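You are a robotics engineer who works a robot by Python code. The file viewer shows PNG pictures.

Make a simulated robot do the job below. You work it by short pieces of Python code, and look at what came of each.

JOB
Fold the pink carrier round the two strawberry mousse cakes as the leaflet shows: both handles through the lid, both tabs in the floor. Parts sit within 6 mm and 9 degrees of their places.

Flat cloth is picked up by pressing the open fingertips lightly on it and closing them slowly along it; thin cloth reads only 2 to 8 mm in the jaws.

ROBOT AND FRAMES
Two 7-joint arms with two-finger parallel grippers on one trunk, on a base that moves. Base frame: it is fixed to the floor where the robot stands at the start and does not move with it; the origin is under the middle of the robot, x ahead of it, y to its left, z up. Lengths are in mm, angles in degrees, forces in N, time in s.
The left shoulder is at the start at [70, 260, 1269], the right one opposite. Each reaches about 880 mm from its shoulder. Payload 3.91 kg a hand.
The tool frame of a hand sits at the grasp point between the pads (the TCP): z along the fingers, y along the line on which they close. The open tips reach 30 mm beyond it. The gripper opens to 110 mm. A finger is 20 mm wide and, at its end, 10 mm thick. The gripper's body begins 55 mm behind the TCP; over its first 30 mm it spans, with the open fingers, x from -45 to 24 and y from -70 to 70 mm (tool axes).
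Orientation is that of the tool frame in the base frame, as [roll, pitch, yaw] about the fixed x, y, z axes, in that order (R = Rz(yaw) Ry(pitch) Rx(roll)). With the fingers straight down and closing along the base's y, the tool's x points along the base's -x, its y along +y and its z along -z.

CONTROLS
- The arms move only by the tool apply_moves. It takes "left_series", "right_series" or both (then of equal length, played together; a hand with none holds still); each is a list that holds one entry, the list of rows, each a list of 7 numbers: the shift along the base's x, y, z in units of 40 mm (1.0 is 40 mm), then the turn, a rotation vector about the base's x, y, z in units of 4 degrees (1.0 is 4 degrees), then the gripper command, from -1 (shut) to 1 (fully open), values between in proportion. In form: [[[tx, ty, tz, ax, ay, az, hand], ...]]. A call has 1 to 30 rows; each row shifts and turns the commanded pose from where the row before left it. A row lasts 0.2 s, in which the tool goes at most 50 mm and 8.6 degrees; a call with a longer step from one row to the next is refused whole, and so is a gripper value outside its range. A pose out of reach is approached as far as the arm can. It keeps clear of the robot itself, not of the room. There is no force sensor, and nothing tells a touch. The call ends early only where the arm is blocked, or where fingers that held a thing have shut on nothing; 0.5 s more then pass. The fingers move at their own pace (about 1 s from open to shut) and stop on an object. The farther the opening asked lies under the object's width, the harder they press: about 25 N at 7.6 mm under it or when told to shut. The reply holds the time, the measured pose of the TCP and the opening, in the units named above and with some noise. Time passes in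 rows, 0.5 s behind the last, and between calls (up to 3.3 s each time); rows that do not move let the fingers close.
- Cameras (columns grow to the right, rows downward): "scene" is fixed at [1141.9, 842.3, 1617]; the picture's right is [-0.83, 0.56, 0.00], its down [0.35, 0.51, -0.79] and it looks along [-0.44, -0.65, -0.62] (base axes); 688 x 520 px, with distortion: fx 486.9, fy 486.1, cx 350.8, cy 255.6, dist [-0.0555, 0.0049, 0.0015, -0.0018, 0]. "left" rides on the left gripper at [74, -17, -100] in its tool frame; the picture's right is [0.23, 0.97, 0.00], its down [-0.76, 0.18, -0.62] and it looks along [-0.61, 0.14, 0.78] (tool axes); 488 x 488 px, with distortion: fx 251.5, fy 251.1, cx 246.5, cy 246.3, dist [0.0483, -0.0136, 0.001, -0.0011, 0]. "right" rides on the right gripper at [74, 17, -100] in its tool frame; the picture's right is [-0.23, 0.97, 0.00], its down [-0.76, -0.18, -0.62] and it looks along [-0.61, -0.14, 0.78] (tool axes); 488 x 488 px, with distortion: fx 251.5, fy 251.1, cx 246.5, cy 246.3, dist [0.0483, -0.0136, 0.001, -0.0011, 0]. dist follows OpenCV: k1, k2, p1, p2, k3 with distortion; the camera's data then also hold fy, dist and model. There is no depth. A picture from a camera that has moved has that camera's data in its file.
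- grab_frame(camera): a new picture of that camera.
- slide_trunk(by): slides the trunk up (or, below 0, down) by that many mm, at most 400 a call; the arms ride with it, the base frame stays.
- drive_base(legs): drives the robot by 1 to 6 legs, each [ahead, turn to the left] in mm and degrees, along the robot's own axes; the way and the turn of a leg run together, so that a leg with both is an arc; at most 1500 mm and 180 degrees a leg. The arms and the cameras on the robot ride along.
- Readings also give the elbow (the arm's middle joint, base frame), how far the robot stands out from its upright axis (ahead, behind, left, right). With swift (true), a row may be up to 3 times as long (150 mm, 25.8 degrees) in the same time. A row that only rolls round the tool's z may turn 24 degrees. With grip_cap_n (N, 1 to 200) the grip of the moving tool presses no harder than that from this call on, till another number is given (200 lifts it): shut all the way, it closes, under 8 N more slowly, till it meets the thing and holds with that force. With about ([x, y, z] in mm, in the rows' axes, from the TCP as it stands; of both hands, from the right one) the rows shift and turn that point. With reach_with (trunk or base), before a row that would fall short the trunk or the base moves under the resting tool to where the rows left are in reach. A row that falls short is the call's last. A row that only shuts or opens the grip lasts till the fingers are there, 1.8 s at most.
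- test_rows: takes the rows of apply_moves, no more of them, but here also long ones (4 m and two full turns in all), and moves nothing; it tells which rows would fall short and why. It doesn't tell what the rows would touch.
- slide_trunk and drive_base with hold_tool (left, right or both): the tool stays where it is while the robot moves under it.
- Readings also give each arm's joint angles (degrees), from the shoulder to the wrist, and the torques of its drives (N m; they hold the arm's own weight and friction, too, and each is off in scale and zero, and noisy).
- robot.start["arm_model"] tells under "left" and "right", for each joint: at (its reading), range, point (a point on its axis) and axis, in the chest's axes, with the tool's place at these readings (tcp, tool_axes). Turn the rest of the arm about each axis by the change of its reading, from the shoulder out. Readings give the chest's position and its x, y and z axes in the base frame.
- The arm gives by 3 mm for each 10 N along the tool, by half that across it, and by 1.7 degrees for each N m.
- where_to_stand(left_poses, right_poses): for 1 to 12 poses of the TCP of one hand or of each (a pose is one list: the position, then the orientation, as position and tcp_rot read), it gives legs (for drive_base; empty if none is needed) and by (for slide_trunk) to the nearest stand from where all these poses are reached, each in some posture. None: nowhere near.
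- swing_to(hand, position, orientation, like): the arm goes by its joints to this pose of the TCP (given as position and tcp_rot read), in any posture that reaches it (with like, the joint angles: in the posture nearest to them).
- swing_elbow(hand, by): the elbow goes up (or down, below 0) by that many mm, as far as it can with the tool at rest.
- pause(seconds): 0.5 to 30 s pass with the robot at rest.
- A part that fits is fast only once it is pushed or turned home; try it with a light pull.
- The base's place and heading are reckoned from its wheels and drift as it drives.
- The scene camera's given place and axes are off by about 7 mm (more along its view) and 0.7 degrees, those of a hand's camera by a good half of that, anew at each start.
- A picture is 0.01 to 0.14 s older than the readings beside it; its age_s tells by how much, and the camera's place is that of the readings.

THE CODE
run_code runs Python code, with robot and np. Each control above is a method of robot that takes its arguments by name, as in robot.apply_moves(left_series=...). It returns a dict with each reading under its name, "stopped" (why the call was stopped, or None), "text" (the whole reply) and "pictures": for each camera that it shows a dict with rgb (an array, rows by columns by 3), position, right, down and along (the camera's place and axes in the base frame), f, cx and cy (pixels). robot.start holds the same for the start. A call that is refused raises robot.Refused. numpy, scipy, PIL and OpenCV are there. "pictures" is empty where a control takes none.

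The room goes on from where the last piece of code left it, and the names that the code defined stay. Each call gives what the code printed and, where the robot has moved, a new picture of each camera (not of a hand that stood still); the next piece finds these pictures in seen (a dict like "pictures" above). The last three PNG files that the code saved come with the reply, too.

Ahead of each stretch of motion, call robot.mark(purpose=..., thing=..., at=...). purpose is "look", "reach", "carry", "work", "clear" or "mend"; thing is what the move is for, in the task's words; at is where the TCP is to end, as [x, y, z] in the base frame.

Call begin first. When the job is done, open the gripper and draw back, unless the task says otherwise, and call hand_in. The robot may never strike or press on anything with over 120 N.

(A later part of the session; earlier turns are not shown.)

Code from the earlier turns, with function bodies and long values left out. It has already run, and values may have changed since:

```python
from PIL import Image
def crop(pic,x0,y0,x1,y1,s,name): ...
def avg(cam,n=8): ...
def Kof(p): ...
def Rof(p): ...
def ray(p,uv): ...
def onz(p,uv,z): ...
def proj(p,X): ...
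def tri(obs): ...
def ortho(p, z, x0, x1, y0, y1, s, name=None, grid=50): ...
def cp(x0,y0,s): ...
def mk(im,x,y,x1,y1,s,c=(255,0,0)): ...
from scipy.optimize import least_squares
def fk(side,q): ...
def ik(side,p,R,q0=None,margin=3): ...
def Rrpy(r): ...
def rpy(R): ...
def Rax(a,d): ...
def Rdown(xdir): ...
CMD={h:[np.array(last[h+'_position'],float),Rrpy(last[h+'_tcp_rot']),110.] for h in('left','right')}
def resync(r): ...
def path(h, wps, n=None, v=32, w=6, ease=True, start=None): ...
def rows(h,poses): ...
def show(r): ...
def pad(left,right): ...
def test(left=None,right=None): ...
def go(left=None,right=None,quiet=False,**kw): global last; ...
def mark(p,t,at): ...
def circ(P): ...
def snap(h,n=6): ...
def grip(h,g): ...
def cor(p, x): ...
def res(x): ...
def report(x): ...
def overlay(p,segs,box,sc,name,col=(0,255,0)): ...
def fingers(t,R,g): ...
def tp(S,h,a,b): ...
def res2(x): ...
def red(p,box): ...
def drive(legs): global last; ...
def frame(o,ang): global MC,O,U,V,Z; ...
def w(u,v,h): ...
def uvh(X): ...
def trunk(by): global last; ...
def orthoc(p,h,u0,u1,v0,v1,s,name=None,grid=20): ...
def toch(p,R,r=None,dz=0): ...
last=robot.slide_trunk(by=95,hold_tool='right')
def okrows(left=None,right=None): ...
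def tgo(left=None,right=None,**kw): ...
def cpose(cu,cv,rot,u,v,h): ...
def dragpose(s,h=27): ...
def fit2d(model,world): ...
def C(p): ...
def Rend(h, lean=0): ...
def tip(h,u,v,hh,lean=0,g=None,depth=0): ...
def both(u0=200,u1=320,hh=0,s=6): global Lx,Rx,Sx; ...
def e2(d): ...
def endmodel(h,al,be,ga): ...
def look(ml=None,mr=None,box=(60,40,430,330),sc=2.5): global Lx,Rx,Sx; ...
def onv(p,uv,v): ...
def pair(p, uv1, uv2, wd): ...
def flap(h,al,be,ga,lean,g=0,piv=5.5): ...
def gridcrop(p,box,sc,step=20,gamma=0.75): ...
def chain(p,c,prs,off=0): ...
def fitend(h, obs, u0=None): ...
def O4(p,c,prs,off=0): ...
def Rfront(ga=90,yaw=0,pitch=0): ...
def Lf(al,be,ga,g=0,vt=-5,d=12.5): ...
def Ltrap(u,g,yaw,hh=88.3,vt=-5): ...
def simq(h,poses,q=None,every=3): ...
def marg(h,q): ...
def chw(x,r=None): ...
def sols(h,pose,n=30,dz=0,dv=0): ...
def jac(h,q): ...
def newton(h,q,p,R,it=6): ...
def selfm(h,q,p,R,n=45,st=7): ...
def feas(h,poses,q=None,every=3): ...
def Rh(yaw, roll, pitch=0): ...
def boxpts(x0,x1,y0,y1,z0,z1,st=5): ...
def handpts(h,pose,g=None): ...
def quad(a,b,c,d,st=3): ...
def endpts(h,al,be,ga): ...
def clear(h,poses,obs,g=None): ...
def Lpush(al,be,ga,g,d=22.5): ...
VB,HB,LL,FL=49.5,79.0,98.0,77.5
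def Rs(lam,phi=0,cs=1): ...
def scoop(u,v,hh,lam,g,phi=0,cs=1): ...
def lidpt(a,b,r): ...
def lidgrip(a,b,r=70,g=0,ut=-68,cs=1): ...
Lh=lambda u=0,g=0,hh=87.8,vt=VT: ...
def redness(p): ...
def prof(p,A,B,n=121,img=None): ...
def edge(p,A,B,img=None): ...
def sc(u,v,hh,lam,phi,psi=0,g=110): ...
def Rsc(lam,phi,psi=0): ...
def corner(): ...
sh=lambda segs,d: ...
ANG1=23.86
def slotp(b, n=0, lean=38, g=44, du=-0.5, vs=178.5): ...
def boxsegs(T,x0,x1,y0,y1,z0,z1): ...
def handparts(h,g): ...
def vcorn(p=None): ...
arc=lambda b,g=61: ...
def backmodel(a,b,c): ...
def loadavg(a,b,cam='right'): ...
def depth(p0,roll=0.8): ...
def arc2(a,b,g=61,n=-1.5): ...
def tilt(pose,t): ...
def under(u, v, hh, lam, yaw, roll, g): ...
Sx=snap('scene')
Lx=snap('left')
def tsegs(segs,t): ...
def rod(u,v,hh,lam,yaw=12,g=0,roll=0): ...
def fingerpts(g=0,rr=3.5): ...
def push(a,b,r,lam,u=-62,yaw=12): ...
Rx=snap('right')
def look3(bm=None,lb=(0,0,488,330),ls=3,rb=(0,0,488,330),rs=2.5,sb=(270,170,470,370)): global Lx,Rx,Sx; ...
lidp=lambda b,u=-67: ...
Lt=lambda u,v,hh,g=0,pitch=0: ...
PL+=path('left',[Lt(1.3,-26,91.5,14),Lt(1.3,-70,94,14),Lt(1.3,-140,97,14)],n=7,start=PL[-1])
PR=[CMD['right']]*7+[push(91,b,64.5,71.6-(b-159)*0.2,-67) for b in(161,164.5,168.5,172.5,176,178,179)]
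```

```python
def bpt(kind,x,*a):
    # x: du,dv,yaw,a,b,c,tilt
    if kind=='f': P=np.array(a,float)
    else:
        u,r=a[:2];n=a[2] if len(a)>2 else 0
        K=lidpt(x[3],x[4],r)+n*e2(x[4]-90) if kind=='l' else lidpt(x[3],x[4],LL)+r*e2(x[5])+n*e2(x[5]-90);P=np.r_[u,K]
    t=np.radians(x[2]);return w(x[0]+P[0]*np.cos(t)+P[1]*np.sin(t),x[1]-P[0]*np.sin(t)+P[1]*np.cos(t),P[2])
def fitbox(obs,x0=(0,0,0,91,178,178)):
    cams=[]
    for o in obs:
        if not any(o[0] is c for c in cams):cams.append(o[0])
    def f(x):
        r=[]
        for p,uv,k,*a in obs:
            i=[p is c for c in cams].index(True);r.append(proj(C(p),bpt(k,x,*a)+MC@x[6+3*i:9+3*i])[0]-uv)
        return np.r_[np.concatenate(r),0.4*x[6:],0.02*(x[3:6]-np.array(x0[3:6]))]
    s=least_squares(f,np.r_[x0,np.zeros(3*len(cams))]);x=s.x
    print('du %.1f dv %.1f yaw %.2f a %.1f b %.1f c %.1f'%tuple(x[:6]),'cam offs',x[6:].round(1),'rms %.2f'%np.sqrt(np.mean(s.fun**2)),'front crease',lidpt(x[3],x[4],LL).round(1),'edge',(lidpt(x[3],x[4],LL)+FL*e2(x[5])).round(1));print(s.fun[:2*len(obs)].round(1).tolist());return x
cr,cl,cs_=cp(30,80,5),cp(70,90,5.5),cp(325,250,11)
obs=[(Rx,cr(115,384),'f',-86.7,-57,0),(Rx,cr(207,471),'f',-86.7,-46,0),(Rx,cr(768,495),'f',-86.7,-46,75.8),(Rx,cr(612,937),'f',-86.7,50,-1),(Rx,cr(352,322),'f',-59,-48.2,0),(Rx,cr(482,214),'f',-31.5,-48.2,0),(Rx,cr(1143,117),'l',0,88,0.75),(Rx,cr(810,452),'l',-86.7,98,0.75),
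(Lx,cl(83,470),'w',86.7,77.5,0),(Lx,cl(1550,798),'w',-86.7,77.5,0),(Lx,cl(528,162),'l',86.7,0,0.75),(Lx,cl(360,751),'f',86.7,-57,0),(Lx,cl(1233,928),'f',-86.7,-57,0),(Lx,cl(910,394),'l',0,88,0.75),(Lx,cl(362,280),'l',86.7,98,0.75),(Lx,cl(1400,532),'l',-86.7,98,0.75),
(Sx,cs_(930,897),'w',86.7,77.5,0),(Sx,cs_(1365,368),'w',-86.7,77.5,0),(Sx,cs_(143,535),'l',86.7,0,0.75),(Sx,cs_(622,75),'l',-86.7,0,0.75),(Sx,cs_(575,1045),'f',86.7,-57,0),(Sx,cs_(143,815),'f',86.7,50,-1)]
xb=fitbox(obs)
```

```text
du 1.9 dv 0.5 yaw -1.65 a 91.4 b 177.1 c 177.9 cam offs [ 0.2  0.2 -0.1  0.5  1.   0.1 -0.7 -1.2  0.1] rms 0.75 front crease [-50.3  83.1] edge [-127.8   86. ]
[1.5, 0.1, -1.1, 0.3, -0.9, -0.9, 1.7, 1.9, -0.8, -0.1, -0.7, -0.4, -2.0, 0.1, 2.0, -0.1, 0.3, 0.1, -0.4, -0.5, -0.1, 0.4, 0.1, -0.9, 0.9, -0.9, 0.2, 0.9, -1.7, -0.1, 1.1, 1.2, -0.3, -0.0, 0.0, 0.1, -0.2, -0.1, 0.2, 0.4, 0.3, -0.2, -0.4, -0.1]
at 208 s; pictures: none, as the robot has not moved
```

```python
frame(w(1.9,0.5,0),ANG1-1.65);ANG1-=1.65
BOX=np.vstack([endpts('left',90,180,90),endpts('right',90,180,90)])
for px in[(0,250),(160,272),(330,305),(487,328)]: print('table edge',uvh(onz(C(Lx),px,O[2]-1.5)).round())
def Lc(v,hh,pitch=8,u=-3,g=14):
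    R=Rfront(90,0,pitch);return [w(u,v,hh)-R@np.array([-10,0,30.]),R,g]
def fold(c,b=180,a=90,d=45,**k):
    P=lidpt(a,b,LL)+d*e2(c)+0.8*e2(c-90);return Lc(*P,**k)
def Rc(u,v,hh,lam=62,roll=-25,yaw=12):
    R=Rax(-U,roll)@Rsc(lam,yaw);return [w(u,v,hh)-R@np.array([0,-10,30.]),R,0]
PL=path('left',[Lc(-133,93,2,-1),Lc(-104,92,6),Lc(-96,87,8),fold(181,179.5,91.3),fold(190,180,91),fold(202,180,90.5)],n=11)
PR=[CMD['right']]*8+path('right',[Rc(-68,-12,87,67,-3),Rc(-55,35,90,64,-18),Rc(-42,54,85,62,-25)],n=7)
rest=[fold(c) for c in(220,240,260,272)]
test(PL+rest,PR);print({k:uvh(v).min(0).round() for k,v in handpts('left',rest[-1]).items()},uvh(handpts('left',rest[-1])['body']).max(0))
clear('right',PR[8:],{'box':BOX+3*Z});print(uvh(CMD['right'][0]+CMD['right'][1]@np.array([0,-10,30])))
```

```text
table edge [ 166. -118.   -2.]
table edge [  46. -112.   -2.]
table edge [-114. -115.   -2.]
table edge [-290. -106.   -2.]
every row is in reach
{'f+': array([ -25., -147.,   33.]), 'f-': array([   4., -147.,   33.]), 'body': array([ -61., -186.,   10.]), 'cam': array([  -3., -196.,  119.]), 'wrist': array([ -51., -380.,   21.])} [  55.         -127.16993572   86.07449546]
box (np.float64(6.1), 0, 'f-')
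[-73.16091648 -14.58215488  80.73648659]
at 208 s; pictures: scene
```

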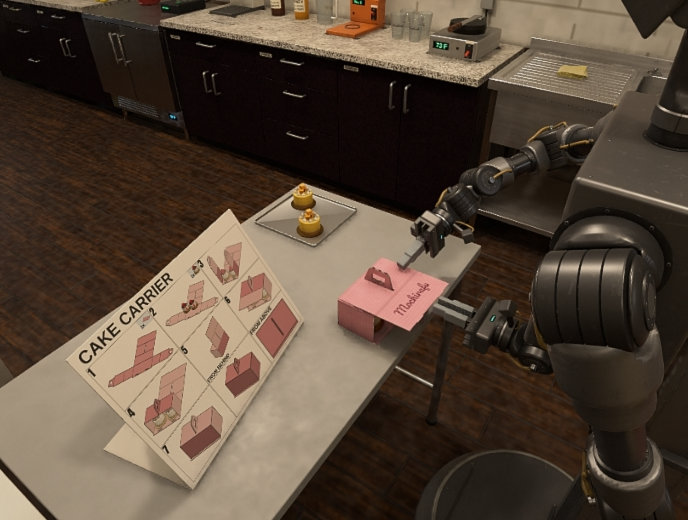

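```python
PL=path('left',[Lc(-133,91,2,-1),Lc(-106,88,6),Lc(-96,81,8),fold(184,180,91.3),fold(197,180,91.2),fold(212,180,91)],n=11)
p0,R0,_=CMD['right']
PR=[[p0-Z*x,R0,0] for x in(0.8,1.6,2.0)];PR+=[PR[-1]]*7
PR+=path('right',[Rc(-69,-11,85,67,-3),Rc(-55,35,88,64,-18),Rc(-42,54,84,62,-25)],n=7,start=PR[-1])
mark('work','front wall of the carrier',PL[-1][0])
r=tgo(PL,PR)
look3((90,180,212),lb=(0,50,488,330),ls=3,rb=(0,0,400,300),rs=3.3)
```

```text
t 212.2 stopped: None
left [623.6, 330.7, 890.5] [179.3, -82.0, -67.0] gap 14.3 err [ 0.4  0.6 -0.1] q [-19.7, -4.6, -58.7, 109.1, 54.3, 0.5, 159.1] tq [-1.34, -7.39, 0.39, 7.8, -0.86, 0.42, 0.07]
right [632.8, 147.2, 929.9] [122.1, -19.1, 100.6] gap 0.1 err [-0.7  1.6  1.3] q [58.6, 35.6, -76.9, 91.9, -38.3, 14.4, 161.1] tq [22.61, 3.16, 8.23, 3.8, 1.46, 0.54, -0.11]
left tip [ -2.4 -87.5  64.8]
right tip [-37.3  56.2  93.3]
at 212 s; pictures: scene, right, left, s.png, o1.png, o2.png
```

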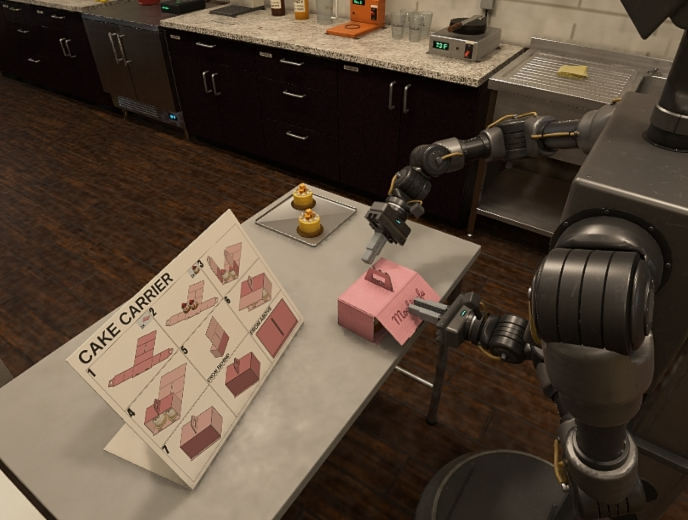

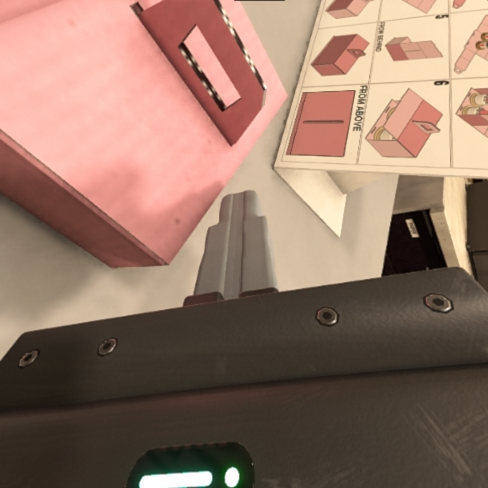

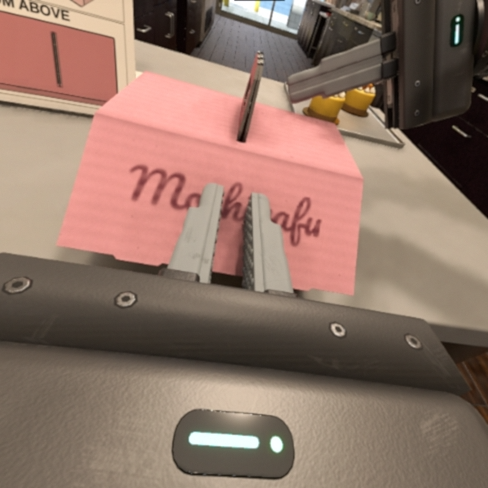

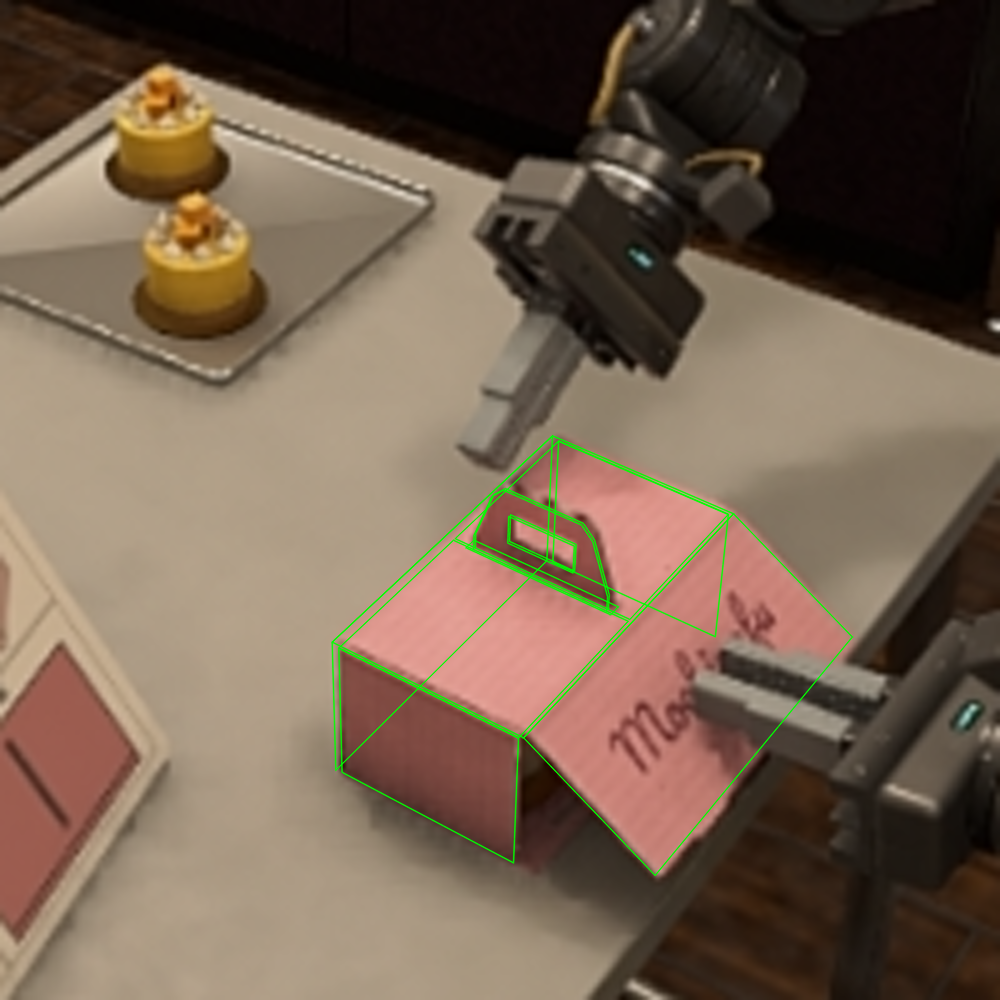

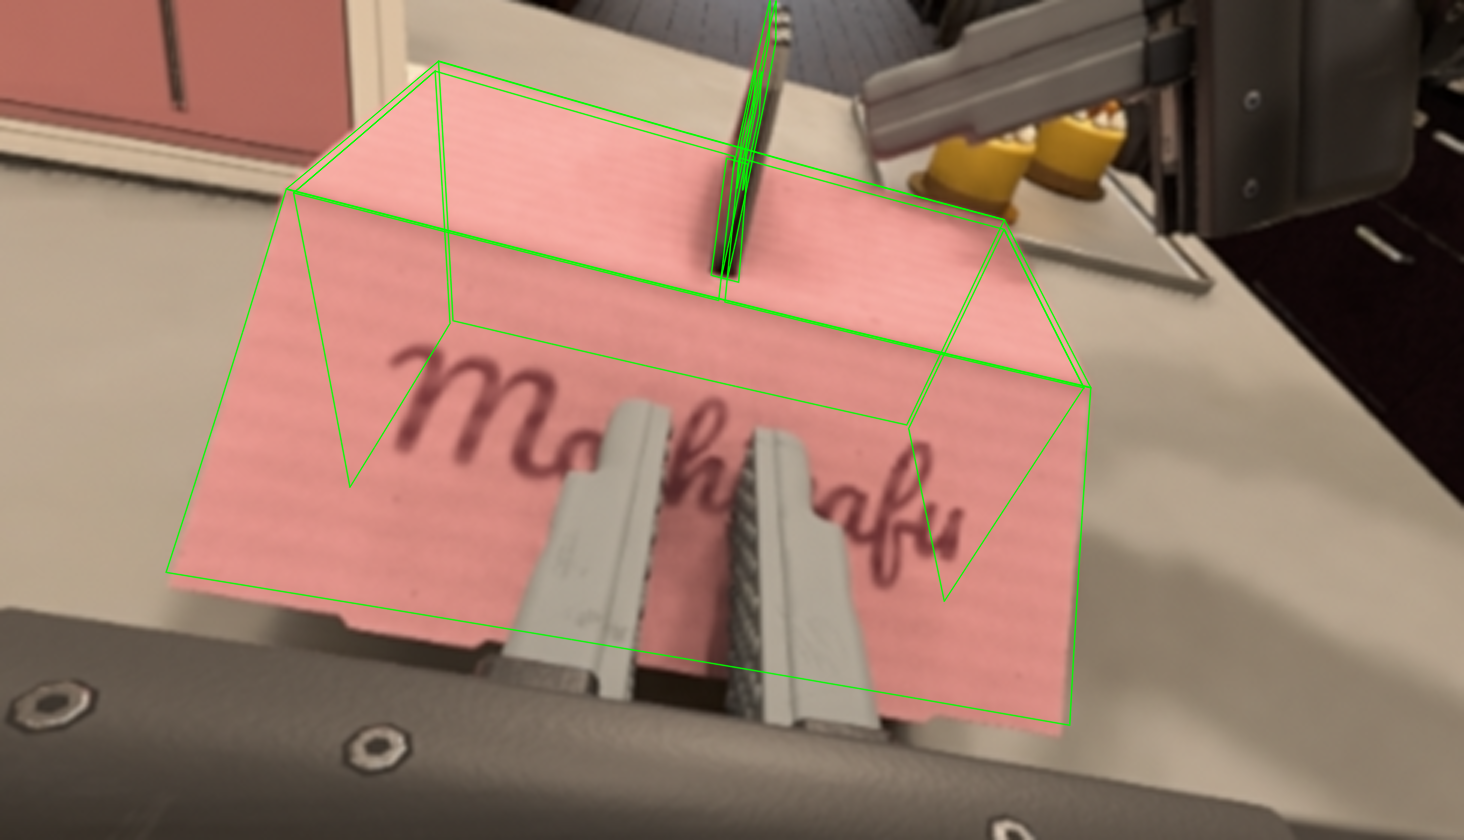

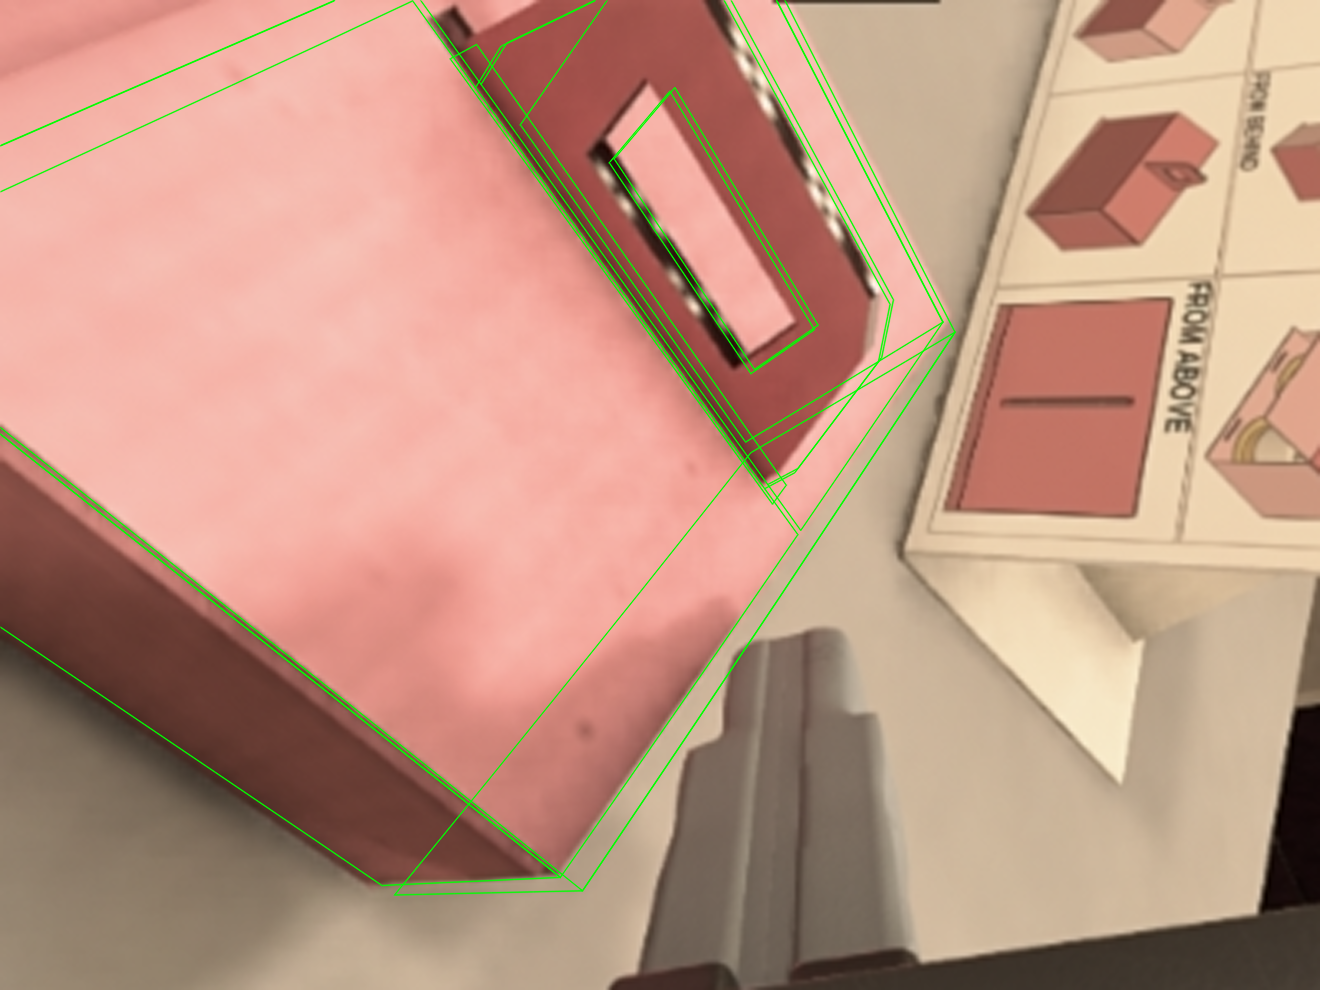

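```python
Image.fromarray(gridcrop(Rx,(0,0,320,290),4)).save('o2.png')
Image.fromarray(gridcrop(Lx,(40,40,380,310),4.5)).save('o1.png')
Image.fromarray(gridcrop(Sx,(325,250,460,350),11)).save('s.png')
```

```text
at 212 s; pictures: o2.png, o1.png, s.png
```

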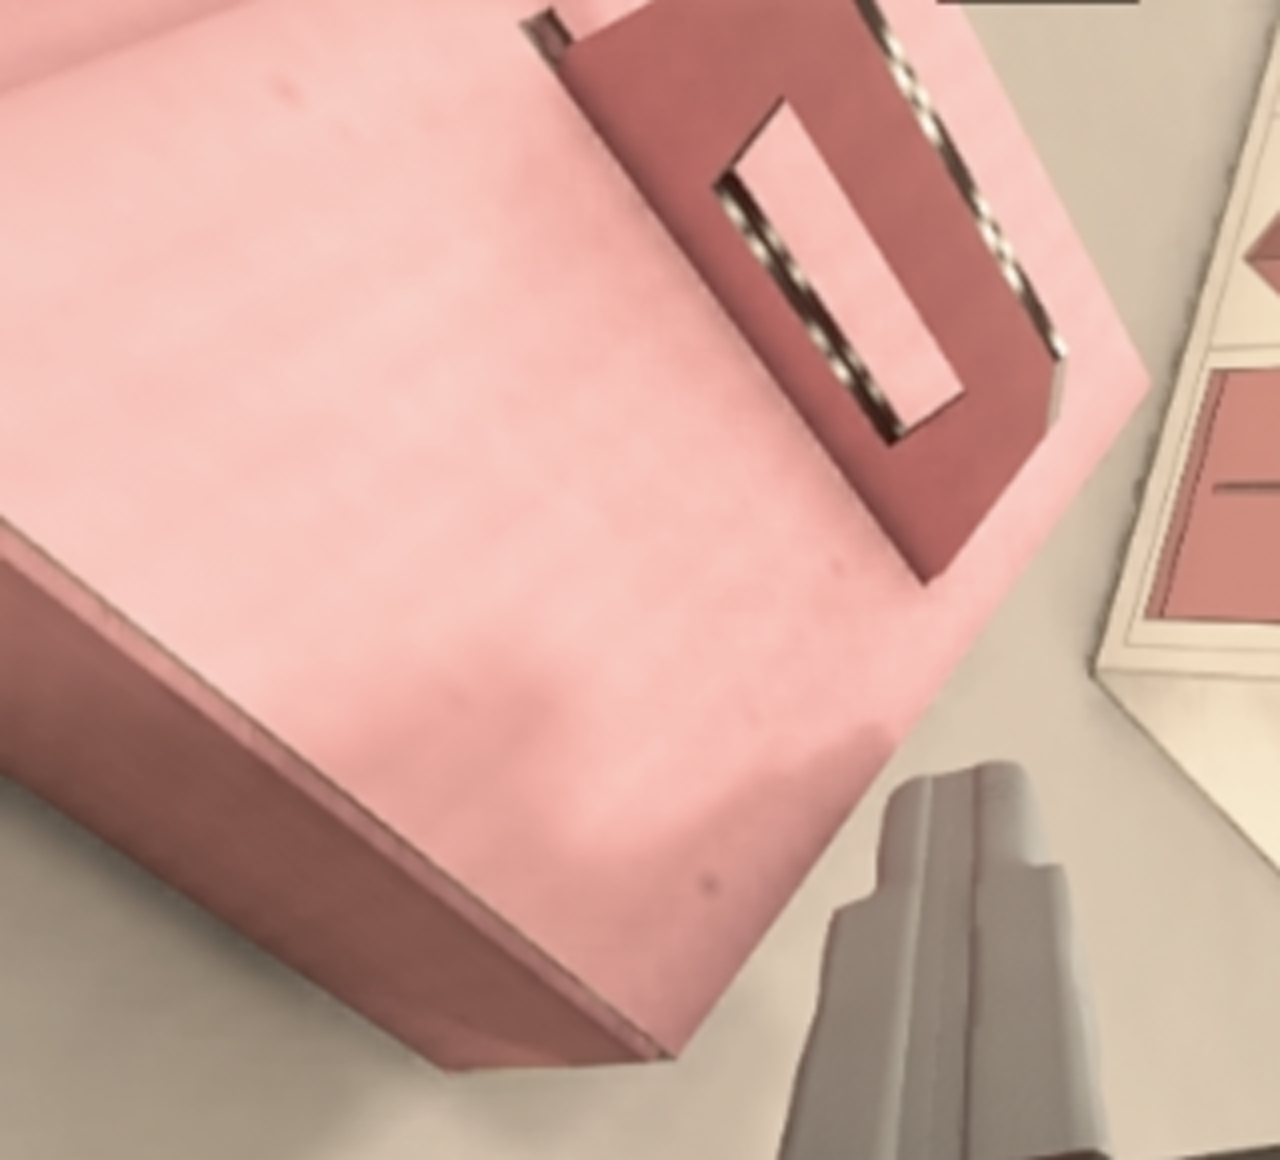

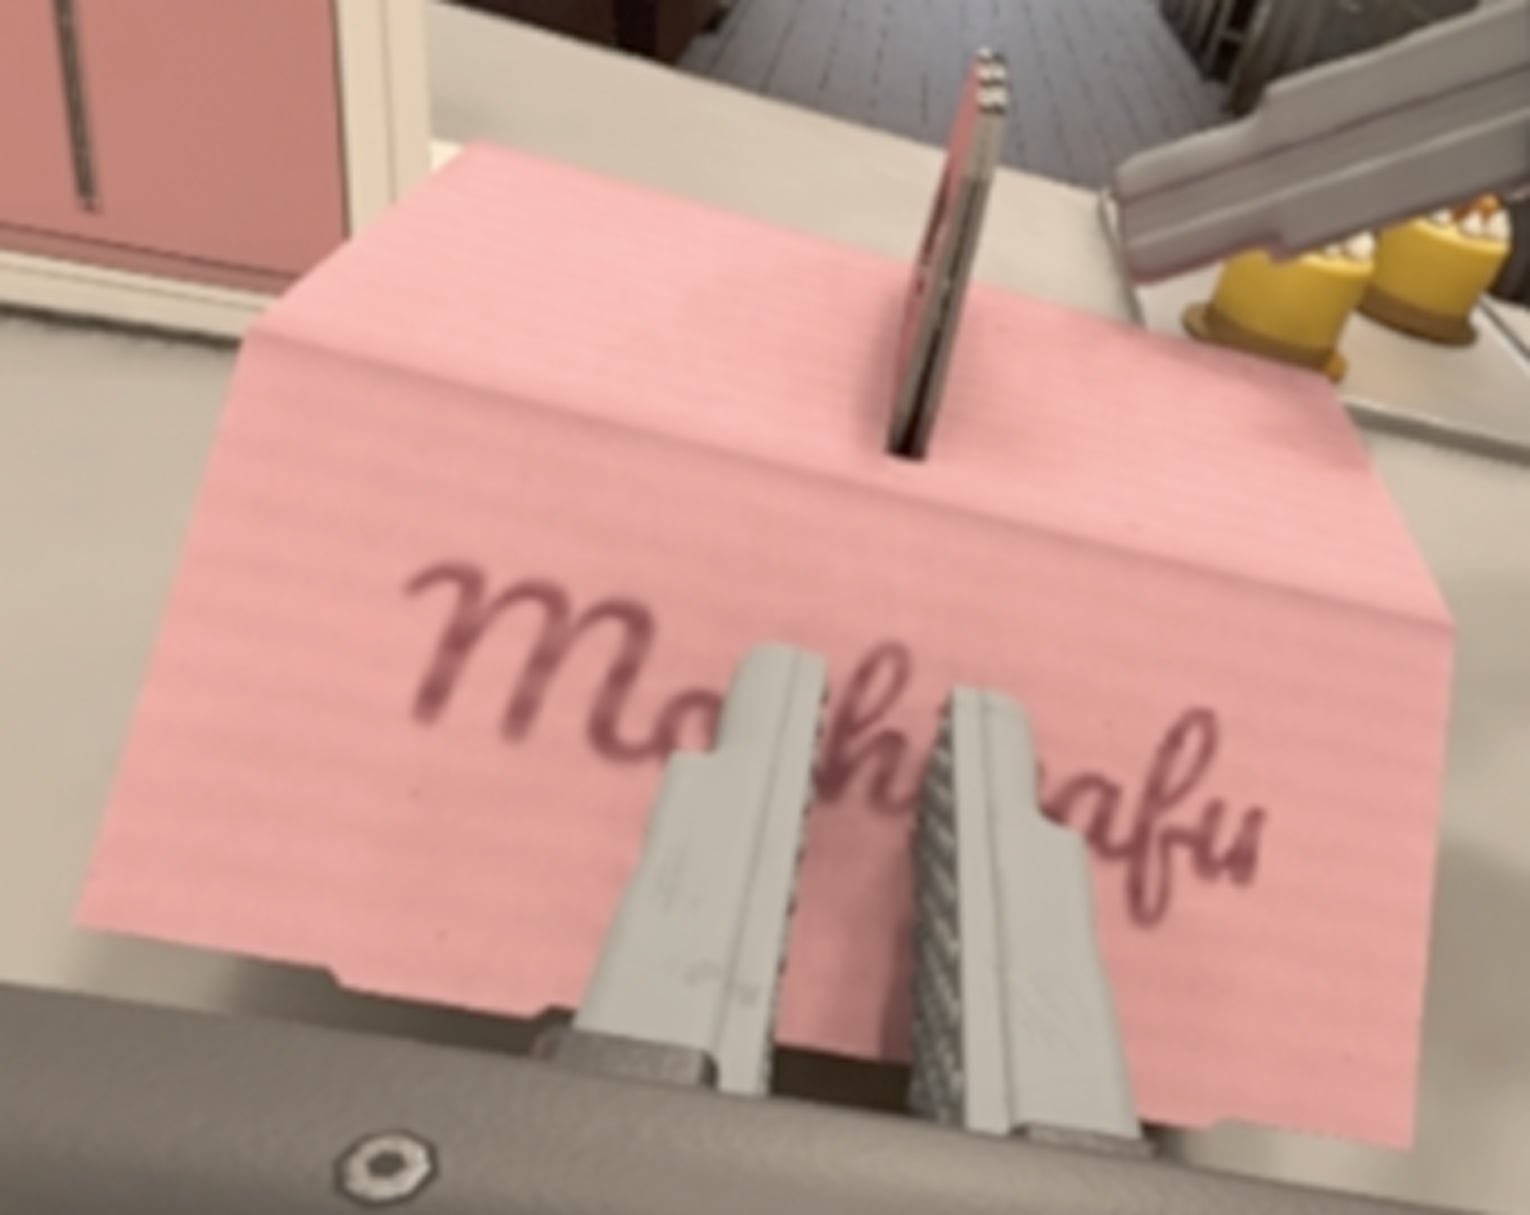

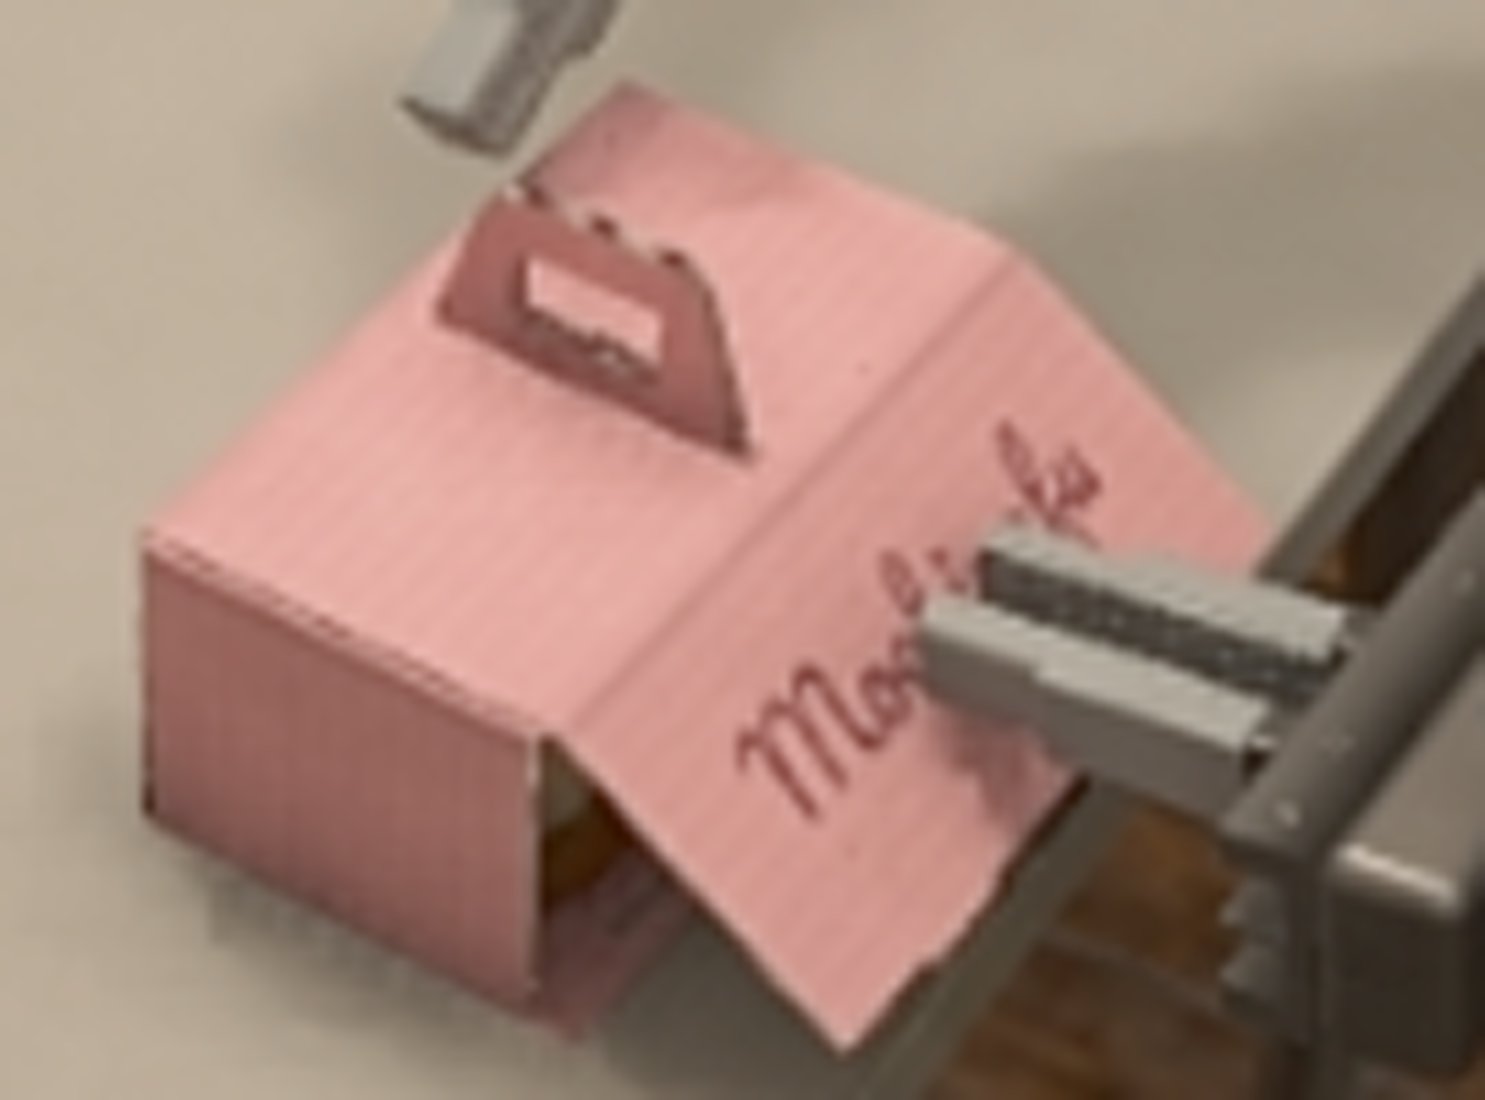

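```python
cr,cl=cp(0,0,4),cp(40,40,4.5)
obs=[(Rx,cr(677,1057),'l',-86.7,0,0.75),(Rx,cr(1152,381),'l',86.7,0,0.75),(Rx,cr(536,14),'l',0,88,0.75),(Rx,cr(447,1072),'f',-87.3,46,-1),(Rx,cr(647,1058),'f',-87.3,46,76.3),
(Lx,cl(74,924),'w',86.7,77.5,0.75),(Lx,cl(1412,1150),'w',-86.7,77.5,0.75),(Lx,cl(474,141),'l',86.7,0,0.75),(Lx,cl(1328,377),'l',-86.7,0,0.75),(Lx,cl(905,459),'l',0,88,0.75),(Lx,cl(246,328),'l',86.7,98,0.75),(Lx,cl(1455,624),'l',-86.7,98,0.75),
(Sx,cs_(845,1056),'w',86.7,77.5,0),(Sx,cs_(1022,252),'l',-86.7,98,0.75),(Sx,cs_(555,735),'l',86.7,98,0.75),(Sx,cs_(143,535),'l',86.7,0,0.75),(Sx,cs_(624,80),'l',-86.7,0,0.75),(Sx,cs_(575,1045),'f',86.7,-57,0),(Sx,cs_(143,815),'f',86.7,50,-1)]
xb=fitbox(obs,(0,0,0,91,180,212))
print(uvh(onz(C(Rx),cr(677,1057),O[2]+79)),uvh(onz(C(Rx),cr(890,750),O[2]+79)),uvh(Rx['tcp'][0]+Rx['tcp'][1]@np.array([0,-10,30])))
for px in[(330,968),(345,986),(530,1018),(548,1005)]:
    d=ray(C(Lx),cl(*px));o=C(Lx)['position'];P0=bpt('w',xb,0,0,0.75);nn=bpt('w',xb,0,0,1.75)-P0;X=o+d*((P0-o)@nn)/(d@nn);print(uvh(X)[0].round(1),((X-P0)@(bpt('w',xb,0,1,0.75)-P0)).round(1))
```

```text
du -0.3 dv -1.4 yaw -0.14 a 91.2 b 179.6 c 215.0 cam offs [-0.1 -1.2 -0.2  0.4  1.3 -0.9 -0.3 -0.  -0. ] rms 0.64 front crease [-50.2  78.9] edge [-113.7   34.5]
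[0.4, 0.9, -0.9, 0.5, -0.6, -0.2, -1.3, -0.9, 1.8, -0.4, -0.0, -1.2, -0.2, -1.1, 0.2, -0.3, -0.0, 0.4, 0.2, 1.3, -1.1, -0.0, 1.2, 1.4, -0.5, -0.0, 0.2, -0.2, 0.6, 0.7, -0.3, -0.1, 0.1, -0.0, 0.3, -0.1, -0.4, -0.1]
[-87.05075988  44.3661768   79.        ] [-29.72627576  44.17875182  79.        ] [-41.96710052  52.36991989  85.33079533]
58.3 77.9
56.2 79.8
34.5 80.0
32.8 78.0
at 212 s; pictures: none, as the robot has not moved
```

```python
frame(w(-0.2,-1.0,0),ANG1-0.1);ANG1-=0.1
PR=[Rc(-42,50,81.5),Rc(-42,47,78.5),Rc(-42,46,77.0)]
PL=[CMD['left']]*3+path('left',[fold(c,b,91.2) for c,b in[(224,179.8),(236,179.8),(247,179.6),(254,178.6),(259.5,177.4)]],n=8)
mark('work','front wall of the carrier',PL[-1][0])
r=tgo(PL,PR)
look3((91.2,177.4,261),lb=(60,20,420,300),ls=4,rb=(0,0,400,300),rs=3)
Image.fromarray(gridcrop(Sx,(325,250,460,350),11)).save('s.png')
```

```text
t 214.8 stopped: None
left [634.4, 303.9, 872.9] [179.7, -81.9, -67.4] gap 14.0 err [ 0.5  0.1 -1.2] q [-16.3, -5.3, -55.5, 104.2, 52.3, -0.6, 162.9] tq [0.62, -8.56, 0.66, 9.23, -0.86, 0.88, 0.05]
right [628.6, 153.9, 924.0] [121.7, -18.8, 100.6] gap 0.1 err [-1.2 -0.   2.4] q [57.4, 36.2, -76.8, 93.3, -37.5, 13.3, 160.7] tq [19.92, 2.75, 6.02, 3.62, 0.18, 0.55, -0.09]
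left tip [ -2.4 -57.6  47.2]
right tip [-38.3  49.6  87.6]
at 215 s; pictures: scene, right, left, o1.png, o2.png, s.png
```

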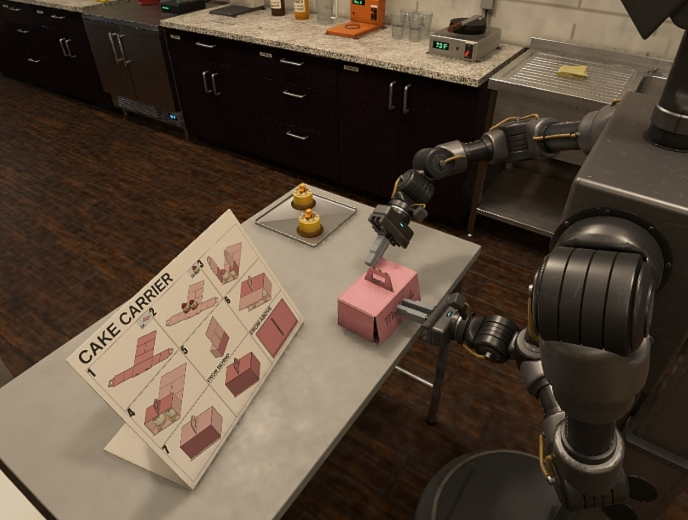

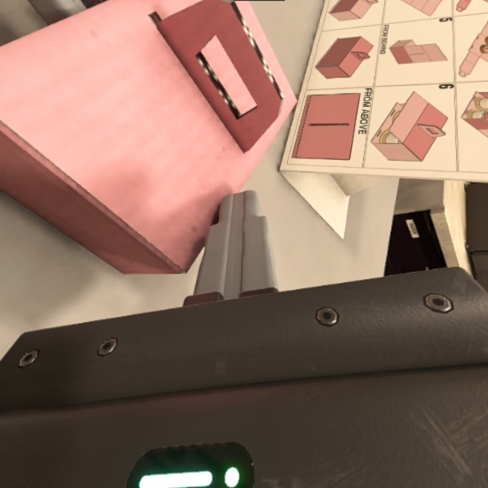

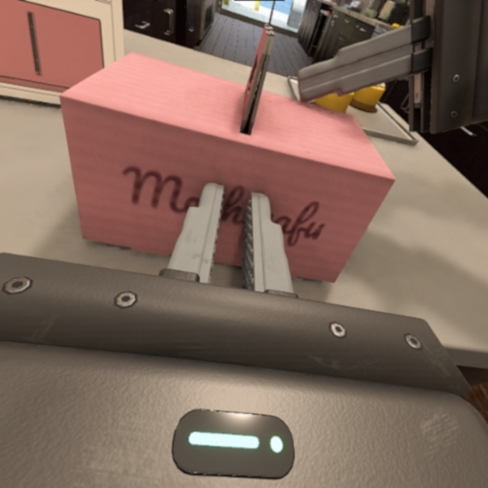

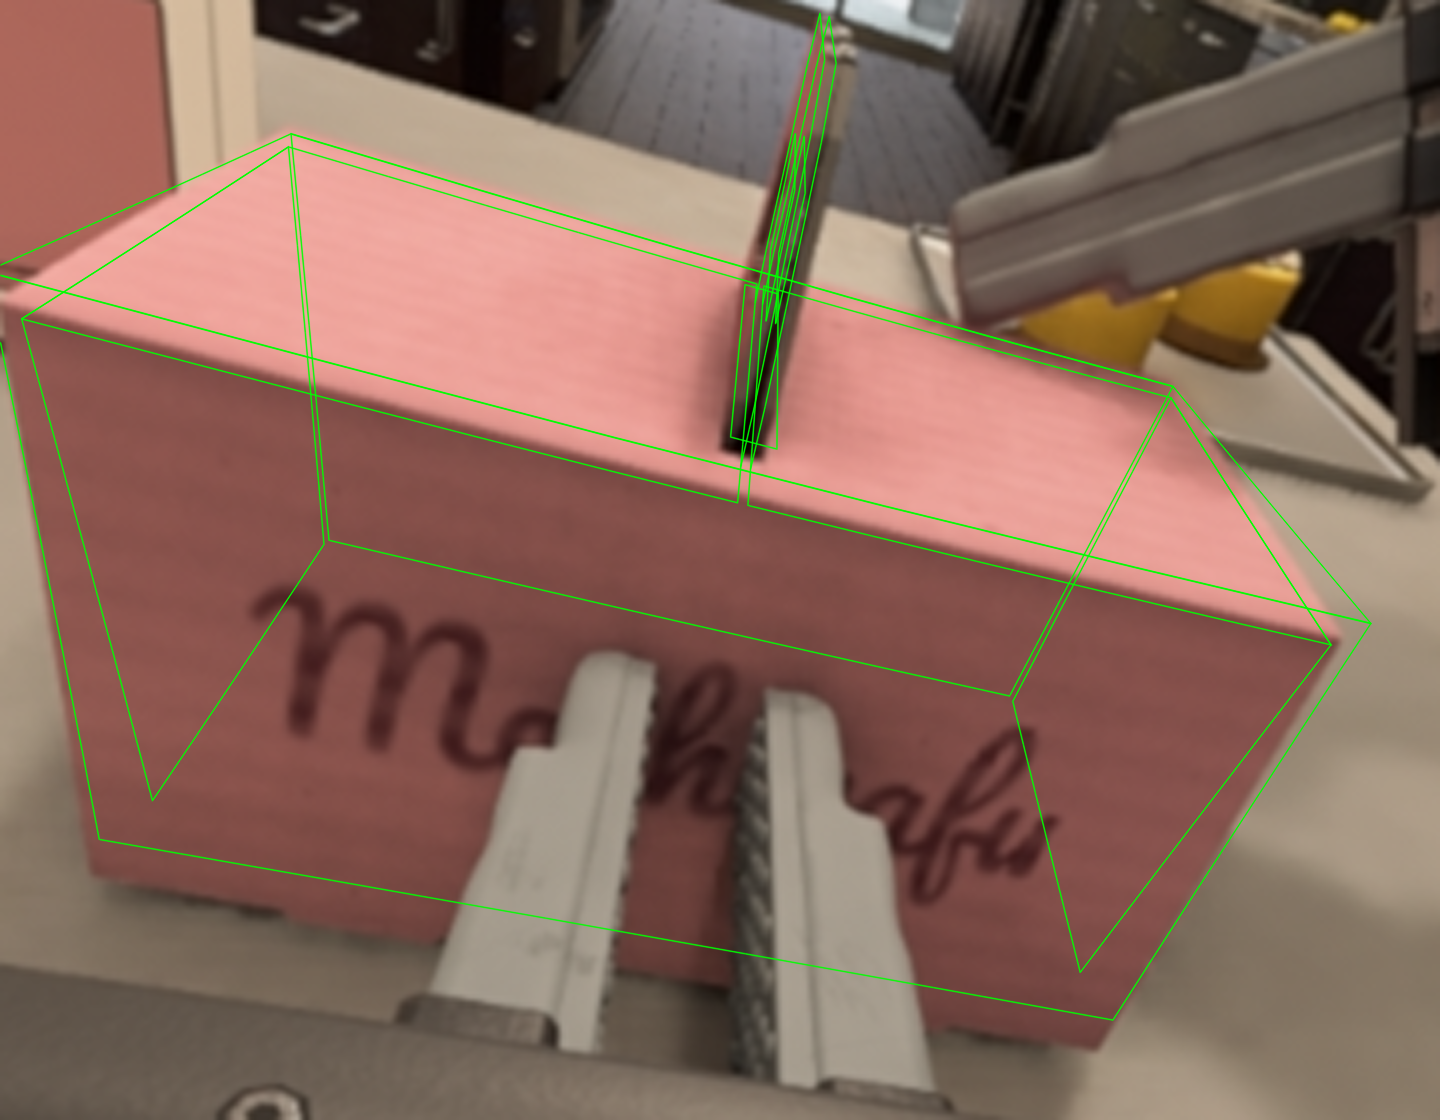

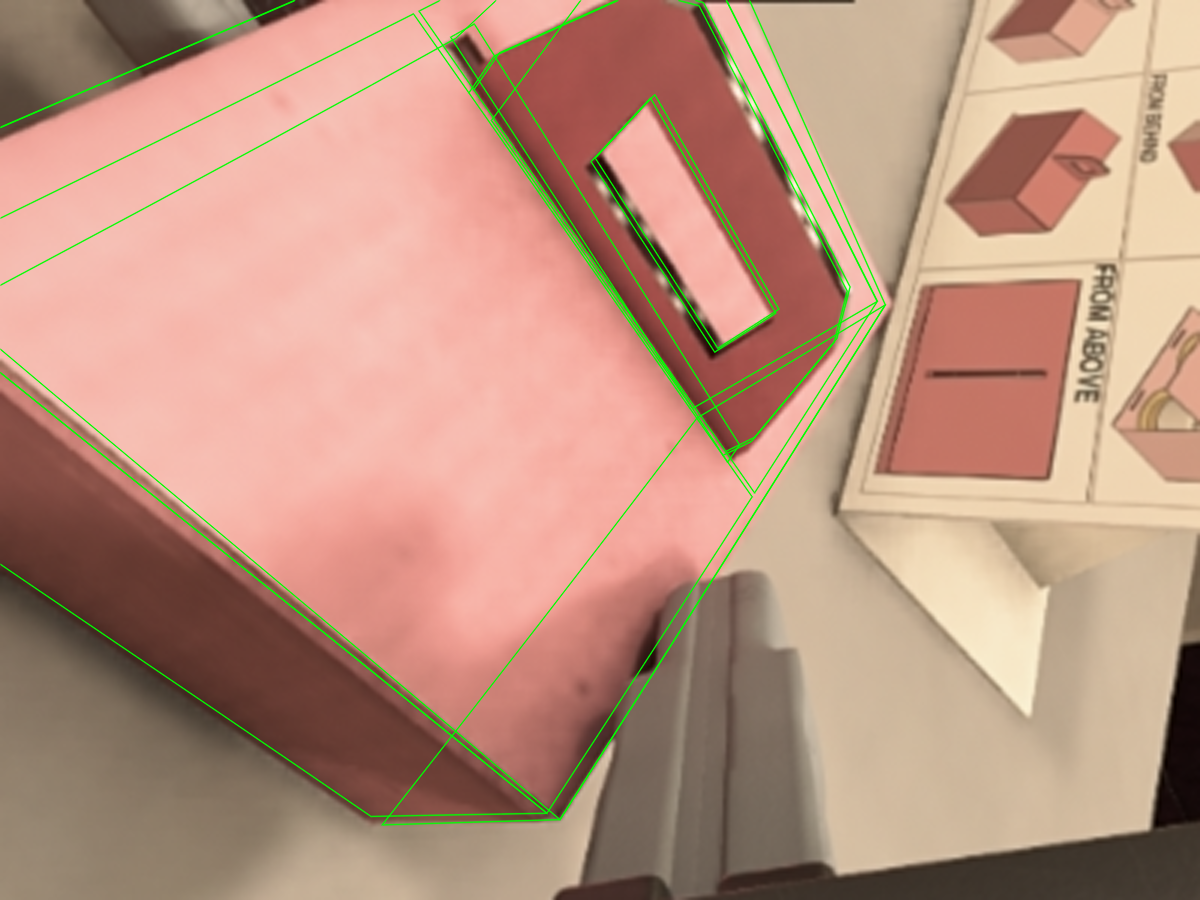

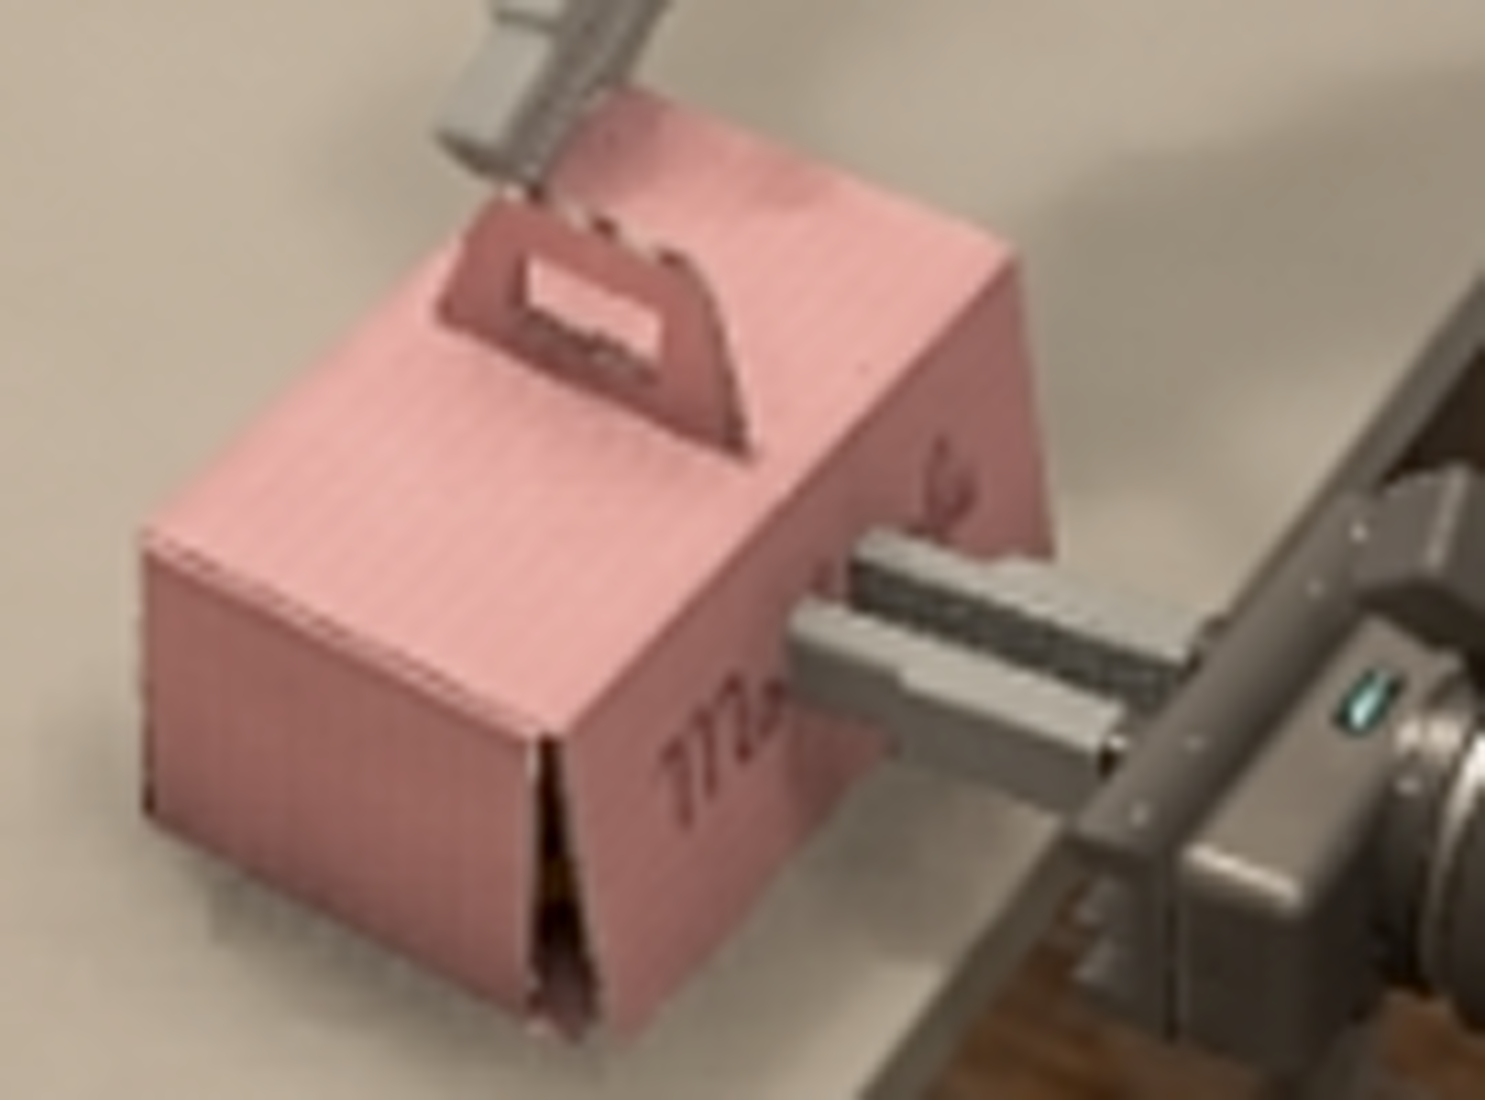

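```python
FL=78.0
cl=cp(60,20,4)
obs=[(Lx,cl(92,876),'w',86.7,78,0.75),(Lx,cl(1100,1050),'w',-86.7,78,0.75),(Lx,cl(292,128),'l',86.7,0,0.75),(Lx,cl(1165,384),'l',-86.7,0,0.75),(Lx,cl(743,457),'l',0,88,0.75),(Lx,cl(3,300),'l',86.7,98.5,0.5),(Lx,cl(1340,637),'l',-86.7,98.5,0.5),
(Sx,cs_(617,1052),'w',86.7,78,0),(Sx,cs_(1058,562),'w',-86.7,78,0),(Sx,cs_(1020,254),'l',-86.7,98.5,0.5),(Sx,cs_(560,735),'l',86.7,98.5,0.5),(Sx,cs_(143,535),'l',86.7,0,0.75),(Sx,cs_(575,1045),'f',86.7,-57,0),(Sx,cs_(143,815),'f',86.7,50,-1)]
xb=fitbox(obs,(0,0,0,91.2,179.6,260))
def ledge(): return uvh(np.array(last['left_position'])+Rrpy(last['left_tcp_rot'])@np.array([-10,0,30.])).round(1)
print(ledge(),uvh(CMD['left'][0]+CMD['left'][1]@np.array([-10,0,30.])).round(1))
```

```text
du -0.1 dv 0.6 yaw -0.04 a 90.2 b 179.5 c 256.6 cam offs [ 0.7  0.9 -1.  -0.7 -0.9 -0.8] rms 0.49 front crease [-48.8  79. ] edge [-66.8   3.1]
[-1.0, -1.2, 0.9, -0.6, 0.2, 0.5, 0.2, -0.8, 0.1, 0.3, -0.2, 0.8, -0.0, 0.4, 0.4, 0.5, 0.3, -0.9, 0.0, -0.4, -0.2, 0.7, -0.8, -0.3, 0.3, 0.0, -0.4, 0.0]
[ -2.4 -59.   37.3] [ -3.  -59.   38.5]
at 215 s; pictures: none, as the robot has not moved
```

```python
PL=[Lc(-56.5,38.8,5.5),Lc(-54,39.2,3),Lc(-51.8,39.5,1)]
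r=tgo(PL)
def look4():
    global Rx,Sx,Lx
    Rx=snap('right');Sx=snap('scene',10);Lx=snap('left',10)
    Image.fromarray(gridcrop(Lx,(40,20,430,330),4,gamma=0.65)).save('o1.png');Image.fromarray(gridcrop(Sx,(325,250,460,350),11)).save('s.png');print('left edge',ledge())
look4()
```

```text
t 215.6 stopped: None
left [635.7, 301.8, 872.0] [167.2, -89.1, -54.9] gap 14.0 err [-0.4  3.4  0.5] q [-15.1, -4.5, -55.4, 98.7, 51.2, 8.6, 168.1] tq [2.86, -9.55, 1.38, 8.59, -1.14, 0.71, 0.11]
right [628.6, 153.6, 924.0] [121.7, -18.7, 100.6] gap 0.1 err [-1.2 -0.3  2.4] q [57.4, 36.2, -76.8, 93.3, -37.4, 13.2, 160.6] tq [19.72, 2.14, 5.78, 4.53, 0.14, 0.96, -0.1]
left edge [ -2. -55.  40.]
at 216 s; pictures: scene, left, o1.png, s.png
```

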